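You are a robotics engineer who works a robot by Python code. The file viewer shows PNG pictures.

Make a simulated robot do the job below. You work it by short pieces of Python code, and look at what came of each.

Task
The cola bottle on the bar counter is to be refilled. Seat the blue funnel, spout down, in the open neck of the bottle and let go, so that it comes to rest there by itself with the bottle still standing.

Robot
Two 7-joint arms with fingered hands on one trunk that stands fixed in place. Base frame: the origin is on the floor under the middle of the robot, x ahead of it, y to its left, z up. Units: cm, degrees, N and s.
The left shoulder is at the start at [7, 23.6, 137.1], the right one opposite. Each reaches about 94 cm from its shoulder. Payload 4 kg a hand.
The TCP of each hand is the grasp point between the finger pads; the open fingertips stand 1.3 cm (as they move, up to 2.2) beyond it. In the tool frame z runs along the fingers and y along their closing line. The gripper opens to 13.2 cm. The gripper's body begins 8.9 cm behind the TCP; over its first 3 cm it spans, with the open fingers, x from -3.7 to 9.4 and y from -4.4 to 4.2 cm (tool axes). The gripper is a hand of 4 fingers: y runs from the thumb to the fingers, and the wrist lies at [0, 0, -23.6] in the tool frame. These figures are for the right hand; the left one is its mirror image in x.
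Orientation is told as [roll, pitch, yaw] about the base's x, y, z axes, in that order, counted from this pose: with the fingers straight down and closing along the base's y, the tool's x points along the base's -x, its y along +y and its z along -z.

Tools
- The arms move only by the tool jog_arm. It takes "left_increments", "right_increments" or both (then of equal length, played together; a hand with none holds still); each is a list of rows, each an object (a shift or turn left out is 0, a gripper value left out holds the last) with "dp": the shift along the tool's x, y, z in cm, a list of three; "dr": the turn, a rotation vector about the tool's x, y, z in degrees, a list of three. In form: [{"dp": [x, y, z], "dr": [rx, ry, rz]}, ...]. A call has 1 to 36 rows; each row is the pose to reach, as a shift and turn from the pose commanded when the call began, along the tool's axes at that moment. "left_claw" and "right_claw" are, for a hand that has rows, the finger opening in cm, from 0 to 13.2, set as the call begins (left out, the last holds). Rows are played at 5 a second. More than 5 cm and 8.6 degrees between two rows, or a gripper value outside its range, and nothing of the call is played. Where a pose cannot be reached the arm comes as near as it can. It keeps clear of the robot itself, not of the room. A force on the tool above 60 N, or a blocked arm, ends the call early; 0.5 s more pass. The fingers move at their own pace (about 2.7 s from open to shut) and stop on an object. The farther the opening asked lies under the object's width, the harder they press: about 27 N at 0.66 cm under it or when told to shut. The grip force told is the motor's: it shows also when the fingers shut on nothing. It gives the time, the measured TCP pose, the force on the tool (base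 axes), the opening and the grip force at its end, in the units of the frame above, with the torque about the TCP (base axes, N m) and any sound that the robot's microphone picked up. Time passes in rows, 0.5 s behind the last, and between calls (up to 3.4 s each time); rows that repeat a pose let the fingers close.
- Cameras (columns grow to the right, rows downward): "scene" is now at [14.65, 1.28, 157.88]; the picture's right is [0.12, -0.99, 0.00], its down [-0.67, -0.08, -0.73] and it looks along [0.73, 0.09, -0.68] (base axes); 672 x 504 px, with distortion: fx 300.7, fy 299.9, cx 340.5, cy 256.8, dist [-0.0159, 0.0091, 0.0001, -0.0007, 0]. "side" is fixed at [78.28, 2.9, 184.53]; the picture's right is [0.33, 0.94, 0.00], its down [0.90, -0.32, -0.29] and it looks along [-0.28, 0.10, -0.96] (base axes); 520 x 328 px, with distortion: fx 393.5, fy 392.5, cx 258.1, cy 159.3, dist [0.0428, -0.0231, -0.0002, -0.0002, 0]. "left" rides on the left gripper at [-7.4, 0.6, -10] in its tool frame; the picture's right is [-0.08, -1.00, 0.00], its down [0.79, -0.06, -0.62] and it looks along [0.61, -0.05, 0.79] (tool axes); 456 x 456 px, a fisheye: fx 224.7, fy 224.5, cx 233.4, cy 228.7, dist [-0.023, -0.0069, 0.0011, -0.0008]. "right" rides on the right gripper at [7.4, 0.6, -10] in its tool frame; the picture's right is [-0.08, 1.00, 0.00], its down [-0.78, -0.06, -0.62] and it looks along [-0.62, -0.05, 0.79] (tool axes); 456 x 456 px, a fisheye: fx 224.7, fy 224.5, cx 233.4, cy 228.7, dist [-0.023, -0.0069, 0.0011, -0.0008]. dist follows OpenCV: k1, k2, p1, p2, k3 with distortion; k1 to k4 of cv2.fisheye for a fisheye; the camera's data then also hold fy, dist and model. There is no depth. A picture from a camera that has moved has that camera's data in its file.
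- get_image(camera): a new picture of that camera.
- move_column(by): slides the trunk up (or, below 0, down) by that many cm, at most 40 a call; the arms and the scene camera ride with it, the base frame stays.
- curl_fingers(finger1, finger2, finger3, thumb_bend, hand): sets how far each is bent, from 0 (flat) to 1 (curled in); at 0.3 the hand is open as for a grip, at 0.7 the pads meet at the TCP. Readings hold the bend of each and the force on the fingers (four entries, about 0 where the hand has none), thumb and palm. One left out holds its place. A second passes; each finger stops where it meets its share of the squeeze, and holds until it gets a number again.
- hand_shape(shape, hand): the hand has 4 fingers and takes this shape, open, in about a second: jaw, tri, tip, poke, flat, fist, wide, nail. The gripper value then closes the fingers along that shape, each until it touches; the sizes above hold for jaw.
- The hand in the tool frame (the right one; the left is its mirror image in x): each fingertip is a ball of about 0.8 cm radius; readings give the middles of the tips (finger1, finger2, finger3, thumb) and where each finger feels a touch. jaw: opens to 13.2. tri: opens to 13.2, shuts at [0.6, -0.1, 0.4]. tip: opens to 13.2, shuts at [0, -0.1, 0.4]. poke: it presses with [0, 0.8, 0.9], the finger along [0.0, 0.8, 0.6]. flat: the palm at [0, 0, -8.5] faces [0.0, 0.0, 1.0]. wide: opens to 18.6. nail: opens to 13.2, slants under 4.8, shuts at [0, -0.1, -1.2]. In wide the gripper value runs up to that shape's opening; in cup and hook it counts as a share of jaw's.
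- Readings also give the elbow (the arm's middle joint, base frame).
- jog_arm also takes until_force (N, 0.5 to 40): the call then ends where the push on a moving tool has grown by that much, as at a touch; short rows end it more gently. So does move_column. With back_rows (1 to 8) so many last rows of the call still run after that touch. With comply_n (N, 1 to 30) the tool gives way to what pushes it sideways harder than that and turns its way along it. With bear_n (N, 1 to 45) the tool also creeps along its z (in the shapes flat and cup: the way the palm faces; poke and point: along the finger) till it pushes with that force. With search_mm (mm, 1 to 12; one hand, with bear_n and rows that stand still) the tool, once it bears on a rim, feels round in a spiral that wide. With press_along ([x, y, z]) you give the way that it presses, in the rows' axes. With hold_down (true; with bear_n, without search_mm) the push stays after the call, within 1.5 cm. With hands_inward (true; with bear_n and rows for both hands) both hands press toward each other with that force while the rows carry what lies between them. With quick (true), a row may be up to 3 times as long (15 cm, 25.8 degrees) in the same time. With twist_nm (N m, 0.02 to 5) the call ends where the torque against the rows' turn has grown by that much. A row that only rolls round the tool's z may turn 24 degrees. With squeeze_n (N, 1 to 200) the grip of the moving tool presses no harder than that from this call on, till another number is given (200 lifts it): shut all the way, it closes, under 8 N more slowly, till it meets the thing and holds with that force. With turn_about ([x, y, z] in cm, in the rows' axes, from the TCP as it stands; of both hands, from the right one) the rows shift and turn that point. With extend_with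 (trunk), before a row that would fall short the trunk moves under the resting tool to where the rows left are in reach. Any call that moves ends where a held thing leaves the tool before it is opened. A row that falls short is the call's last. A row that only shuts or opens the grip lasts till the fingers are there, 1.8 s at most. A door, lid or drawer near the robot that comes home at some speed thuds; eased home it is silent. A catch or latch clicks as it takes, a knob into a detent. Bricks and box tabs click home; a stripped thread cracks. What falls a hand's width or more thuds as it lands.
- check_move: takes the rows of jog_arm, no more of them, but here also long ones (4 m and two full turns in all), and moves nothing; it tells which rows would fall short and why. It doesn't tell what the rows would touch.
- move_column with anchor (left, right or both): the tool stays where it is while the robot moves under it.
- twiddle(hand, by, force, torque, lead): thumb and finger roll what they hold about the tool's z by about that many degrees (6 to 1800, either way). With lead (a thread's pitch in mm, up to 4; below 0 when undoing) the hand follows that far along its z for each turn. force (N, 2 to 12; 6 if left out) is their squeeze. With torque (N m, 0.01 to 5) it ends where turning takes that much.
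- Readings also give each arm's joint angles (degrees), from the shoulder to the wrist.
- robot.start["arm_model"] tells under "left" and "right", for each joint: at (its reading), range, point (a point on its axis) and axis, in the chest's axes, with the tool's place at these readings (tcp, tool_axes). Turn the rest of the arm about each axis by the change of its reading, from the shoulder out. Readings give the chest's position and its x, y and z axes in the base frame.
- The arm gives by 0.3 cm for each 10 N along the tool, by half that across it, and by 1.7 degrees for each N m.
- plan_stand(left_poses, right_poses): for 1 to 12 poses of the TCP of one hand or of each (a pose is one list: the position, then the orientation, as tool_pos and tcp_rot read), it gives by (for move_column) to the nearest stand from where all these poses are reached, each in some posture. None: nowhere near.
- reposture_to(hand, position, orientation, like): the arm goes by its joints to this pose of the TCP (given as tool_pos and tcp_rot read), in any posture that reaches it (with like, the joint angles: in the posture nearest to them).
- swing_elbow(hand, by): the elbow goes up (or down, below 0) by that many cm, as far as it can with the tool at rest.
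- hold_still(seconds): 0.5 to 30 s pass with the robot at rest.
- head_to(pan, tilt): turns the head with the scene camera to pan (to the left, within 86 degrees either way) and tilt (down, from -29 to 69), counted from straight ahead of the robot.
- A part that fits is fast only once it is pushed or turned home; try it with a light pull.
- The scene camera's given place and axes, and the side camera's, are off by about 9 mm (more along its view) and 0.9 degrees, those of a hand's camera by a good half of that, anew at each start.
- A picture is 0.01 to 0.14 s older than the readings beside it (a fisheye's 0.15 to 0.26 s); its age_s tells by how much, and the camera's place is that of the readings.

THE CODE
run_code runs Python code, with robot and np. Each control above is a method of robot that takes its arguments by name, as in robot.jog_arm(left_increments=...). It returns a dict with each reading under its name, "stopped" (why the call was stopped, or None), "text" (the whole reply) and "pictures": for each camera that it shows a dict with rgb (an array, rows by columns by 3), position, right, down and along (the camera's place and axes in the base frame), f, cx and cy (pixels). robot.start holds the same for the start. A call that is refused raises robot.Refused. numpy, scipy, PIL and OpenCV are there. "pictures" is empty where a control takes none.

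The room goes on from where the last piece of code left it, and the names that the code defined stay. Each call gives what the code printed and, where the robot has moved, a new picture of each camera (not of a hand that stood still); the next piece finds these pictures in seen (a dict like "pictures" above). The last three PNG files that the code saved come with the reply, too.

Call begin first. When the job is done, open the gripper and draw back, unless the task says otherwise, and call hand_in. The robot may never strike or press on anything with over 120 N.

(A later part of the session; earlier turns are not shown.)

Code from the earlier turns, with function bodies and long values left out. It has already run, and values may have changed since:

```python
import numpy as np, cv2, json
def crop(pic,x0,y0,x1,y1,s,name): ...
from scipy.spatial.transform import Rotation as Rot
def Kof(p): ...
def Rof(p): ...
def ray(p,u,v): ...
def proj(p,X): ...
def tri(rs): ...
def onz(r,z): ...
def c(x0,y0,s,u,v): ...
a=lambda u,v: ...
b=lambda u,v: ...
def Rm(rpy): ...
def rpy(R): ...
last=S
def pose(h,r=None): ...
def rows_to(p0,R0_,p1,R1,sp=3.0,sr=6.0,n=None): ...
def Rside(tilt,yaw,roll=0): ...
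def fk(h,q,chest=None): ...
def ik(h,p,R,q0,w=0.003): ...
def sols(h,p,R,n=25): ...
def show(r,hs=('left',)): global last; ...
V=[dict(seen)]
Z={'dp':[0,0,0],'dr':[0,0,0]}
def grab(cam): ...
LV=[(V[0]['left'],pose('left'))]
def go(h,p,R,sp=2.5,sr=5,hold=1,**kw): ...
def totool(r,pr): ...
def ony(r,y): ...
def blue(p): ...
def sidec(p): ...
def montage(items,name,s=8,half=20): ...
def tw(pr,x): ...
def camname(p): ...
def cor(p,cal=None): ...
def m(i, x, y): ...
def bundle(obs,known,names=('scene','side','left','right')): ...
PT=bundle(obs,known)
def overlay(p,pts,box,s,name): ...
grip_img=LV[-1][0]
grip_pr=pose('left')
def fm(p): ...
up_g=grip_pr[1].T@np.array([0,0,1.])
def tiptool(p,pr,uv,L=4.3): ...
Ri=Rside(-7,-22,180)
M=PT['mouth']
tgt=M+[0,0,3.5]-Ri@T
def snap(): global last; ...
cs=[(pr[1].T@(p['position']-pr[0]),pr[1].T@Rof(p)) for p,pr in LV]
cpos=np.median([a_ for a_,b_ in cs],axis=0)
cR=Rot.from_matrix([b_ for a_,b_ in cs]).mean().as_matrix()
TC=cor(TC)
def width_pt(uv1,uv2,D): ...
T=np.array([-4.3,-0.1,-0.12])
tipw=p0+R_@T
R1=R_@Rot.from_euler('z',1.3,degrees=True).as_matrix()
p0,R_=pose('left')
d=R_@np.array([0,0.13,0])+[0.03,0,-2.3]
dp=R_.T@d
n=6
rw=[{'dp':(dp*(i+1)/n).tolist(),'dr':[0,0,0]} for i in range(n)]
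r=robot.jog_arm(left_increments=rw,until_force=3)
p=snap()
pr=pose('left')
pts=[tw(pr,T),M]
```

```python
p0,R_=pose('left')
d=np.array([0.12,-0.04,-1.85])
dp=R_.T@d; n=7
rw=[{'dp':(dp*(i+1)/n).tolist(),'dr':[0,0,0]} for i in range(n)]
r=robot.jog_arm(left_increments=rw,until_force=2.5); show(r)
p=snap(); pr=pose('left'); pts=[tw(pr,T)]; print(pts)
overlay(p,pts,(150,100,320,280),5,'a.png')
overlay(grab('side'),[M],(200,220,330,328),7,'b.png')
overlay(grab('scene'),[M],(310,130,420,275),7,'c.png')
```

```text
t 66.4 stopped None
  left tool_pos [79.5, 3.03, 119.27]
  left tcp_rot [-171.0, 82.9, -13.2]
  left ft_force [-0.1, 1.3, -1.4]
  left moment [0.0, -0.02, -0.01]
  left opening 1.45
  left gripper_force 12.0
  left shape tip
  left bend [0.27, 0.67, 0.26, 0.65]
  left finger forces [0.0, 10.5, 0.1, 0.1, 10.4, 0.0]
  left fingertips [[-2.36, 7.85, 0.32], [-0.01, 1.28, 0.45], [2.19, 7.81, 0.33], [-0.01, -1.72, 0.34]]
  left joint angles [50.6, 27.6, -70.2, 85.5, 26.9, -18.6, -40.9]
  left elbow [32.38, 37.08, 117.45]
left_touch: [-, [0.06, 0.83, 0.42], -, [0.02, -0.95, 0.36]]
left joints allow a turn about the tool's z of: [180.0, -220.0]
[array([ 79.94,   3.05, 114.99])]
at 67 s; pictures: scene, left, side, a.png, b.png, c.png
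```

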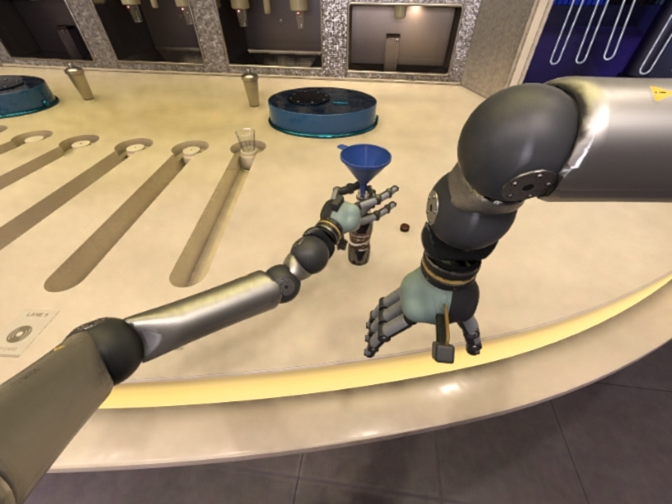

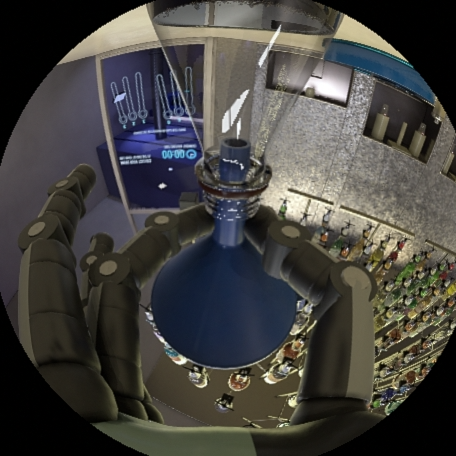

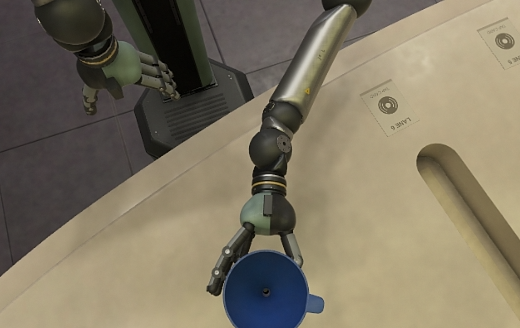

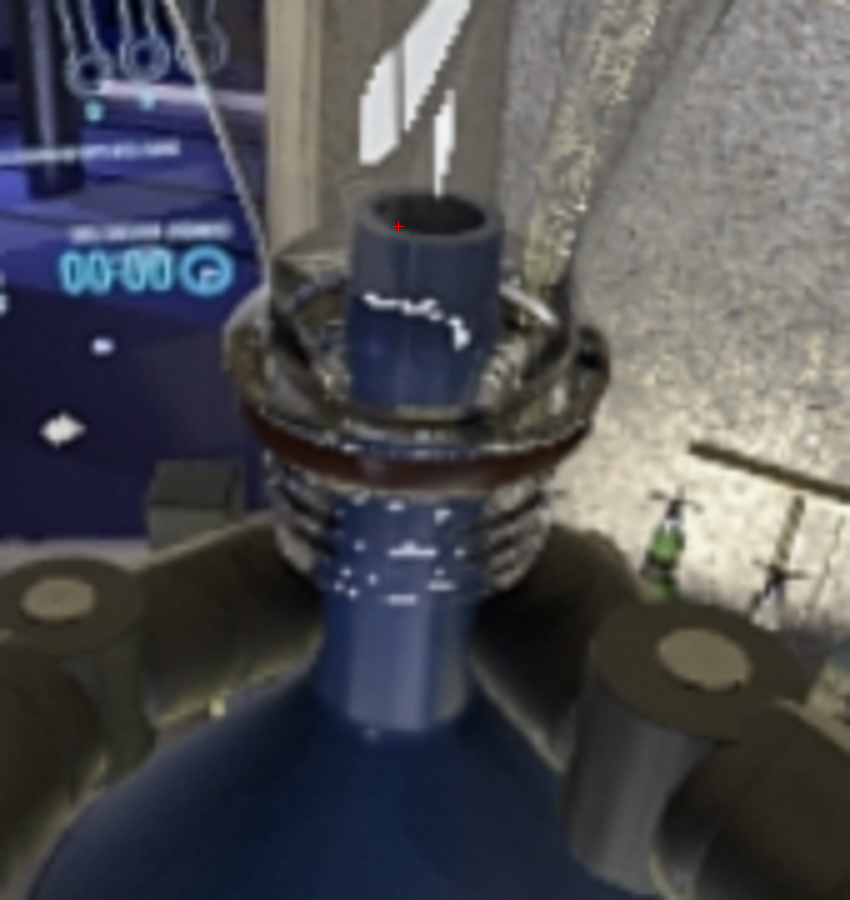

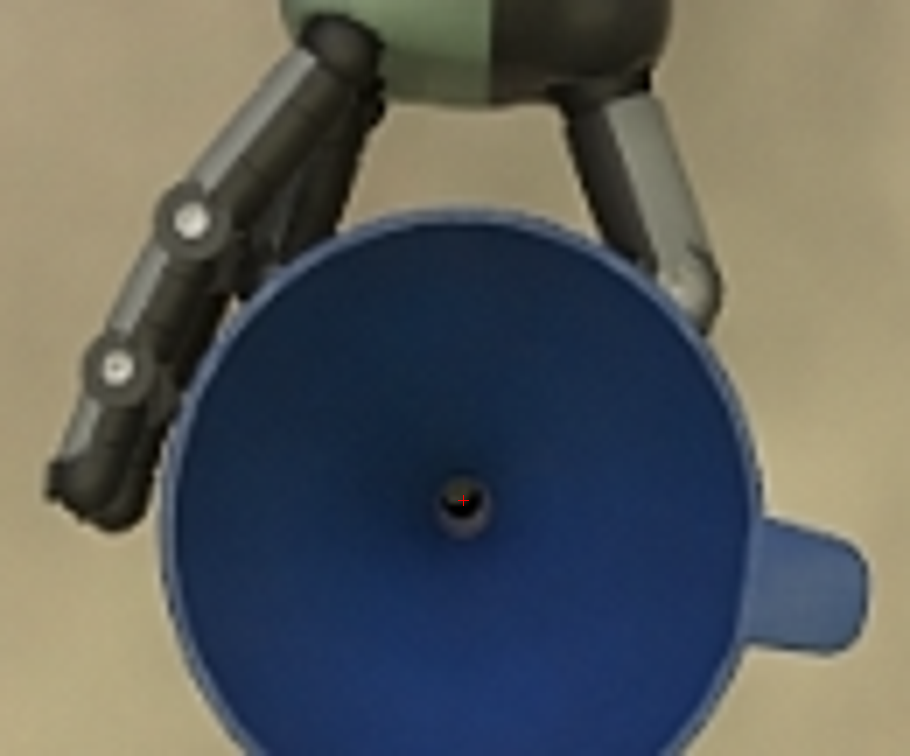

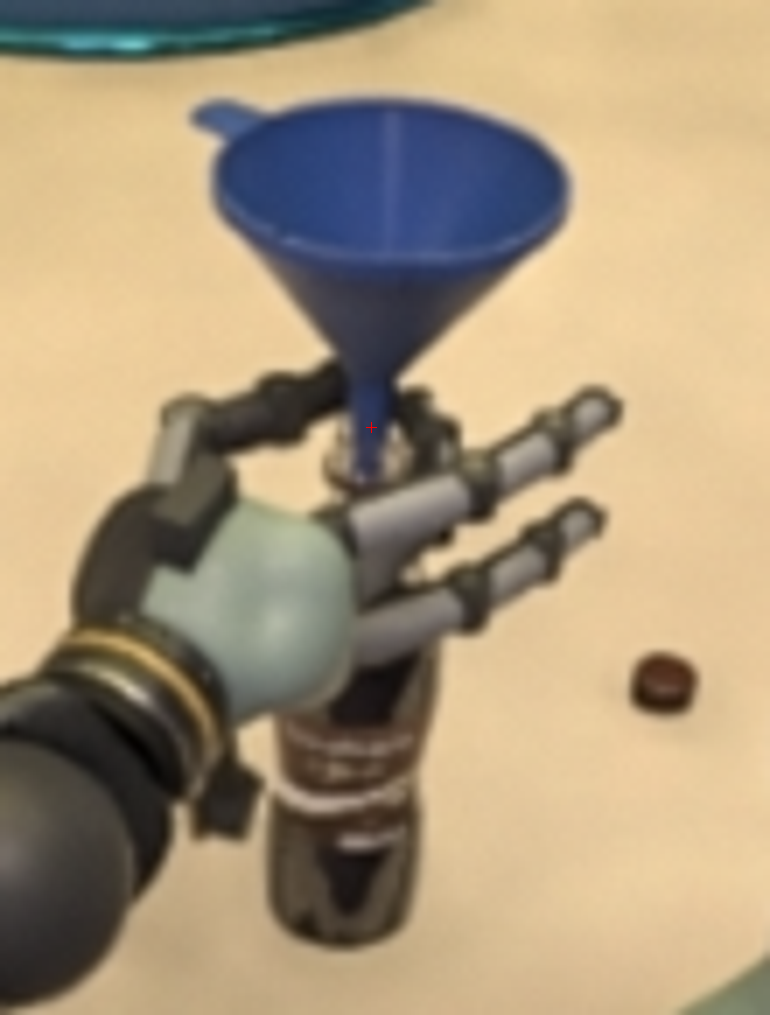

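```python
r=robot.jog_arm(left_increments=[Z]*12,left_claw=9); show(r)
p=snap()
crop(p,100,60,360,380,3,'a.png')
crop(grab('side'),200,220,330,328,7,'b.png')
crop(grab('scene'),310,130,420,275,7,'c.png')
```

```text
t 71.5 stopped None
  left tool_pos [79.49, 3.02, 119.32]
  left tcp_rot [-171.1, 82.8, -13.3]
  left ft_force [0.9, 0.8, -0.3]
  left moment [-0.03, 0.02, -0.02]
  left opening 8.91
  left gripper_force 0.1
  left shape tip
  left bend [0.02, 0.43, 0.01, 0.43]
  left finger forces [0.0, 0.0, 0.0, 0.0, 0.0, 0.1]
  left fingertips [[-2.33, 10.09, -1.07], [-0.02, 5.3, 0.45], [2.32, 10.3, -1.24], [0.0, -5.4, 0.42]]
  left joint angles [50.7, 27.6, -70.1, 85.5, 26.9, -18.6, -40.9]
  left elbow [32.58, 36.95, 117.36]
left joints allow a turn about the tool's z of: [180.0, -220.0]
at 72 s; pictures: scene, left, side, a.png, b.png, c.png
```

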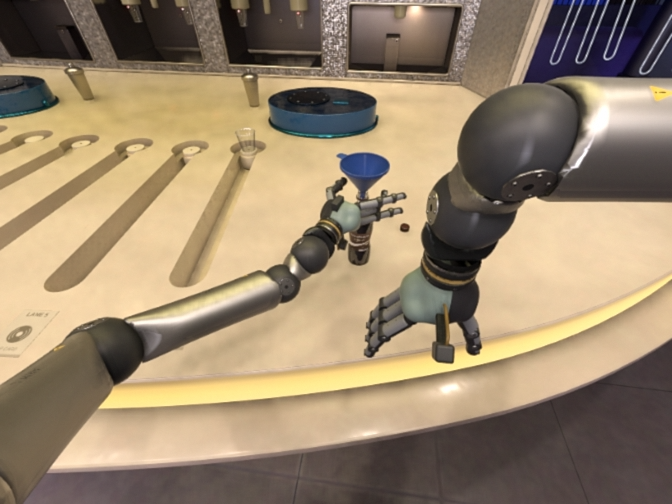

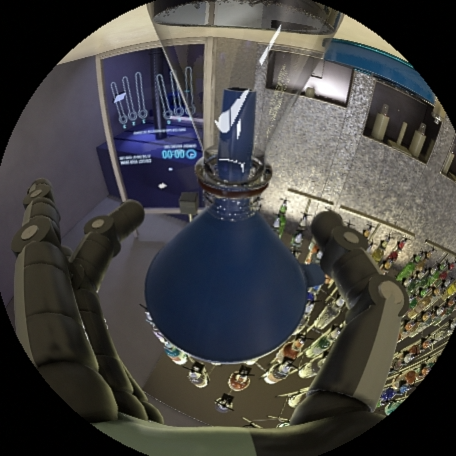

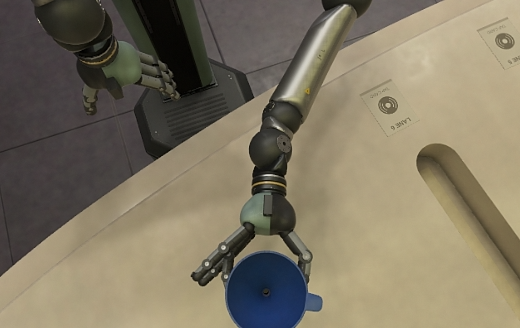

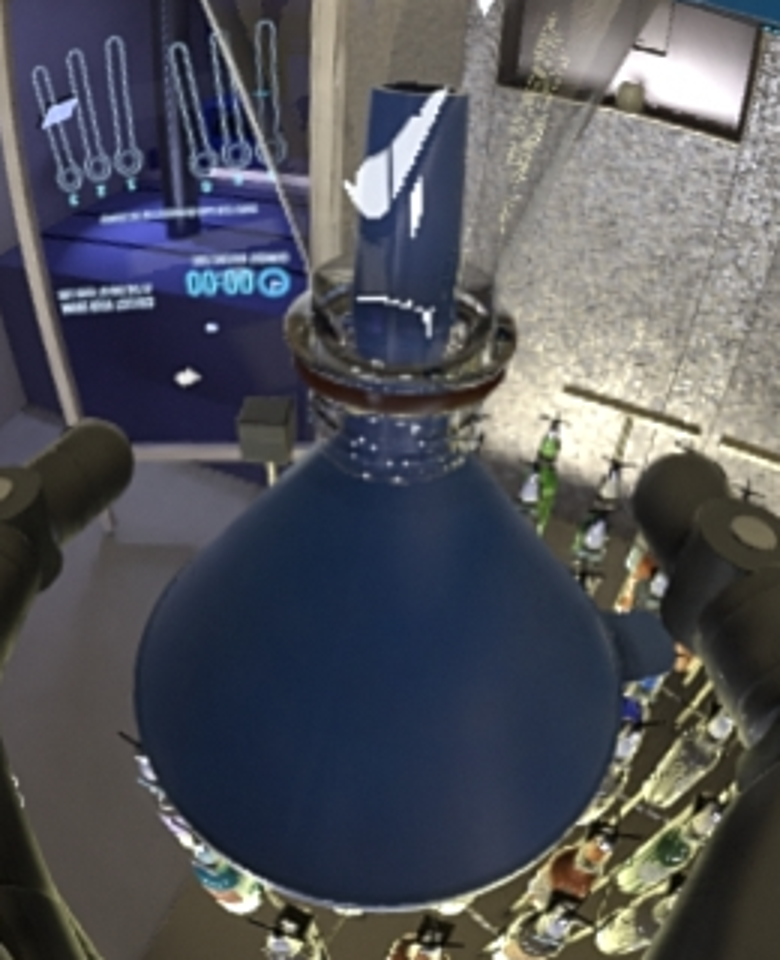

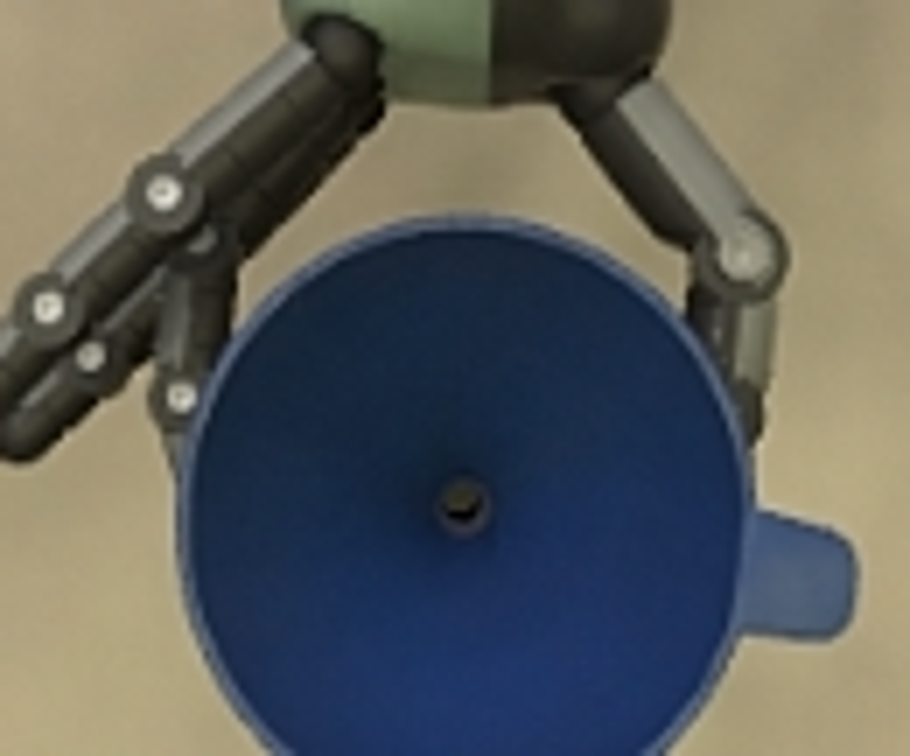

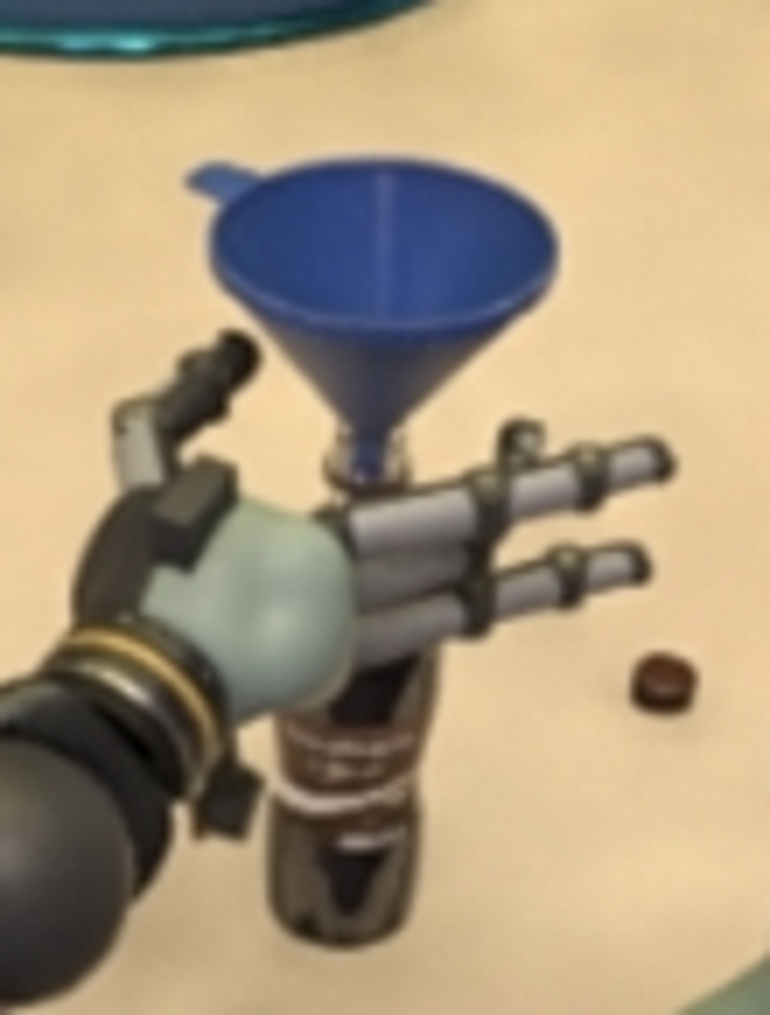

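```python
p0,R_=pose('left')
bk=-R_[:,2].copy(); bk[2]=0; bk/=np.linalg.norm(bk)
r=go('left',p0+10*bk,R_,sp=1.0,left_claw=13.2)
r=go('left',p0+16*bk+[0,8,0],R_,sp=1.5)
s1=grab('side'); r=robot.hold_still(seconds=6); show(r,()); s2=grab('side'); print(sidec(s1),sidec(s2))
p=snap()
crop(p,0,0,456,456,2,'a.png')
crop(s2,200,220,330,328,7,'b.png')
sn=grab('scene'); crop(sn,310,130,420,275,7,'c.png')
```

```text
t 74.4 stopped None
  left tool_pos [70.18, 6.98, 119.4]
  left tcp_rot [-171.1, 82.8, -13.1]
  left ft_force [0.0, 0.4, -0.2]
  left moment [0.01, 0.01, -0.02]
  left opening 13.17
  left gripper_force 0.0
  left shape tip
  left bend [0.02, 0.3, 0.01, 0.3]
  left finger forces [0.0, 0.1, 0.0, 0.0, 0.0, 0.0]
  left fingertips [[-2.33, 10.09, -1.07], [-0.01, 7.39, 0.54], [2.32, 10.3, -1.24], [-0.04, -7.59, 0.28]]
  left joint angles [42.5, 40.1, -70.4, 106.9, 33.7, -23.6, -47.3]
  left elbow [27.12, 43.75, 116.52]
left joints allow a turn about the tool's z of: [140.0, -260.0]
t 76.7 stopped None
  left tool_pos [64.78, 16.99, 119.35]
  left tcp_rot [-171.5, 82.7, -13.5]
  left ft_force [0.9, 0.4, 0.7]
  left moment [0.01, 0.02, -0.01]
  left opening 13.17
  left gripper_force 0.0
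  left shape tip
  left bend [0.02, 0.3, 0.01, 0.3]
  left finger forces [0.1, 0.1, 0.0, 0.1, 0.0, 0.0]
  left fingertips [[-2.33, 10.09, -1.07], [-0.01, 7.39, 0.54], [2.32, 10.3, -1.24], [-0.04, -7.59, 0.28]]
  left joint angles [36.7, 58.9, -69.9, 117.9, 36.3, -17.6, -41.4]
  left elbow [19.9, 52.02, 121.34]
left joints allow a turn about the tool's z of: [130.0, -220.0]
t 82.7 stopped None
(np.float64(268.27279664250284), np.float64(292.50076306753147), 5242) (np.float64(268.2610518292683), np.float64(292.483612804878), 5248)
at 83 s; pictures: scene, left, side, a.png, b.png, c.png
```

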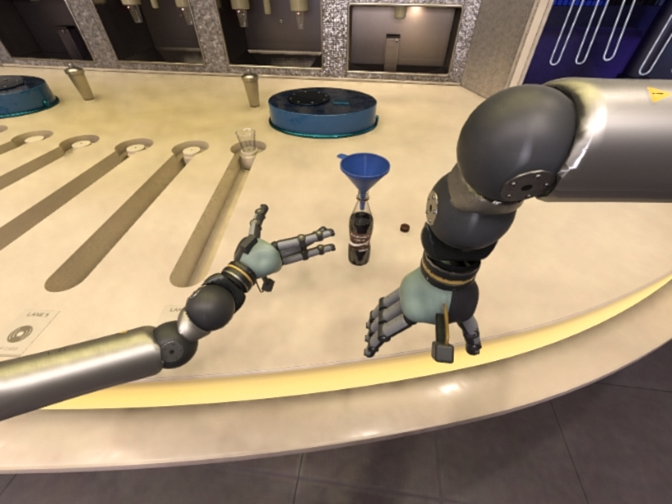

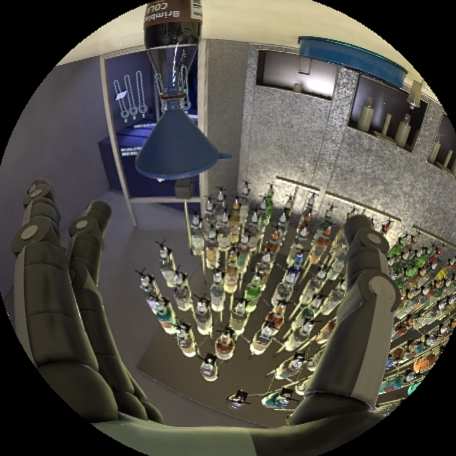

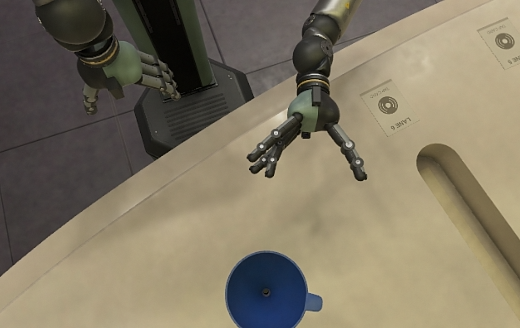

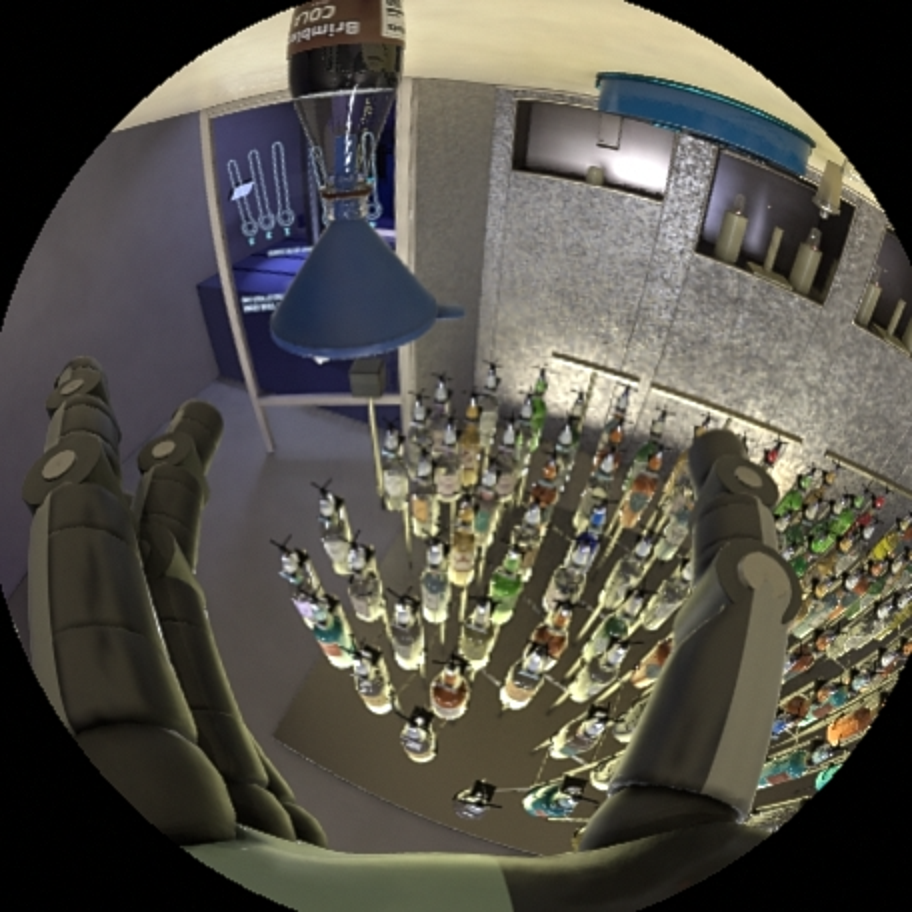

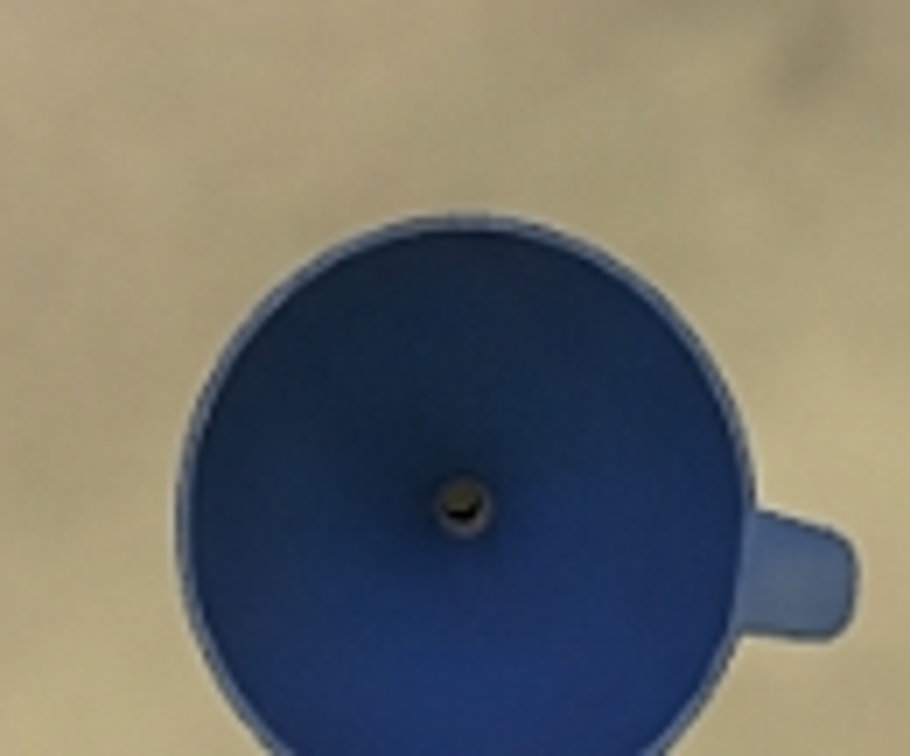

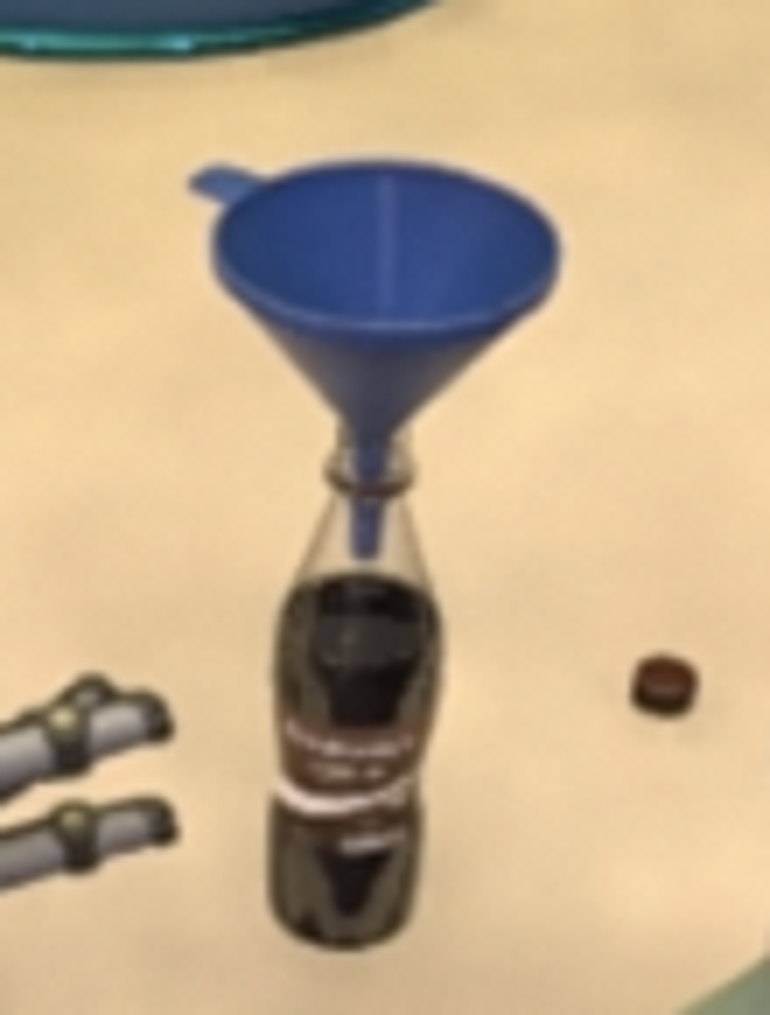

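Request:
hand_in()

```text
Handed in.
```

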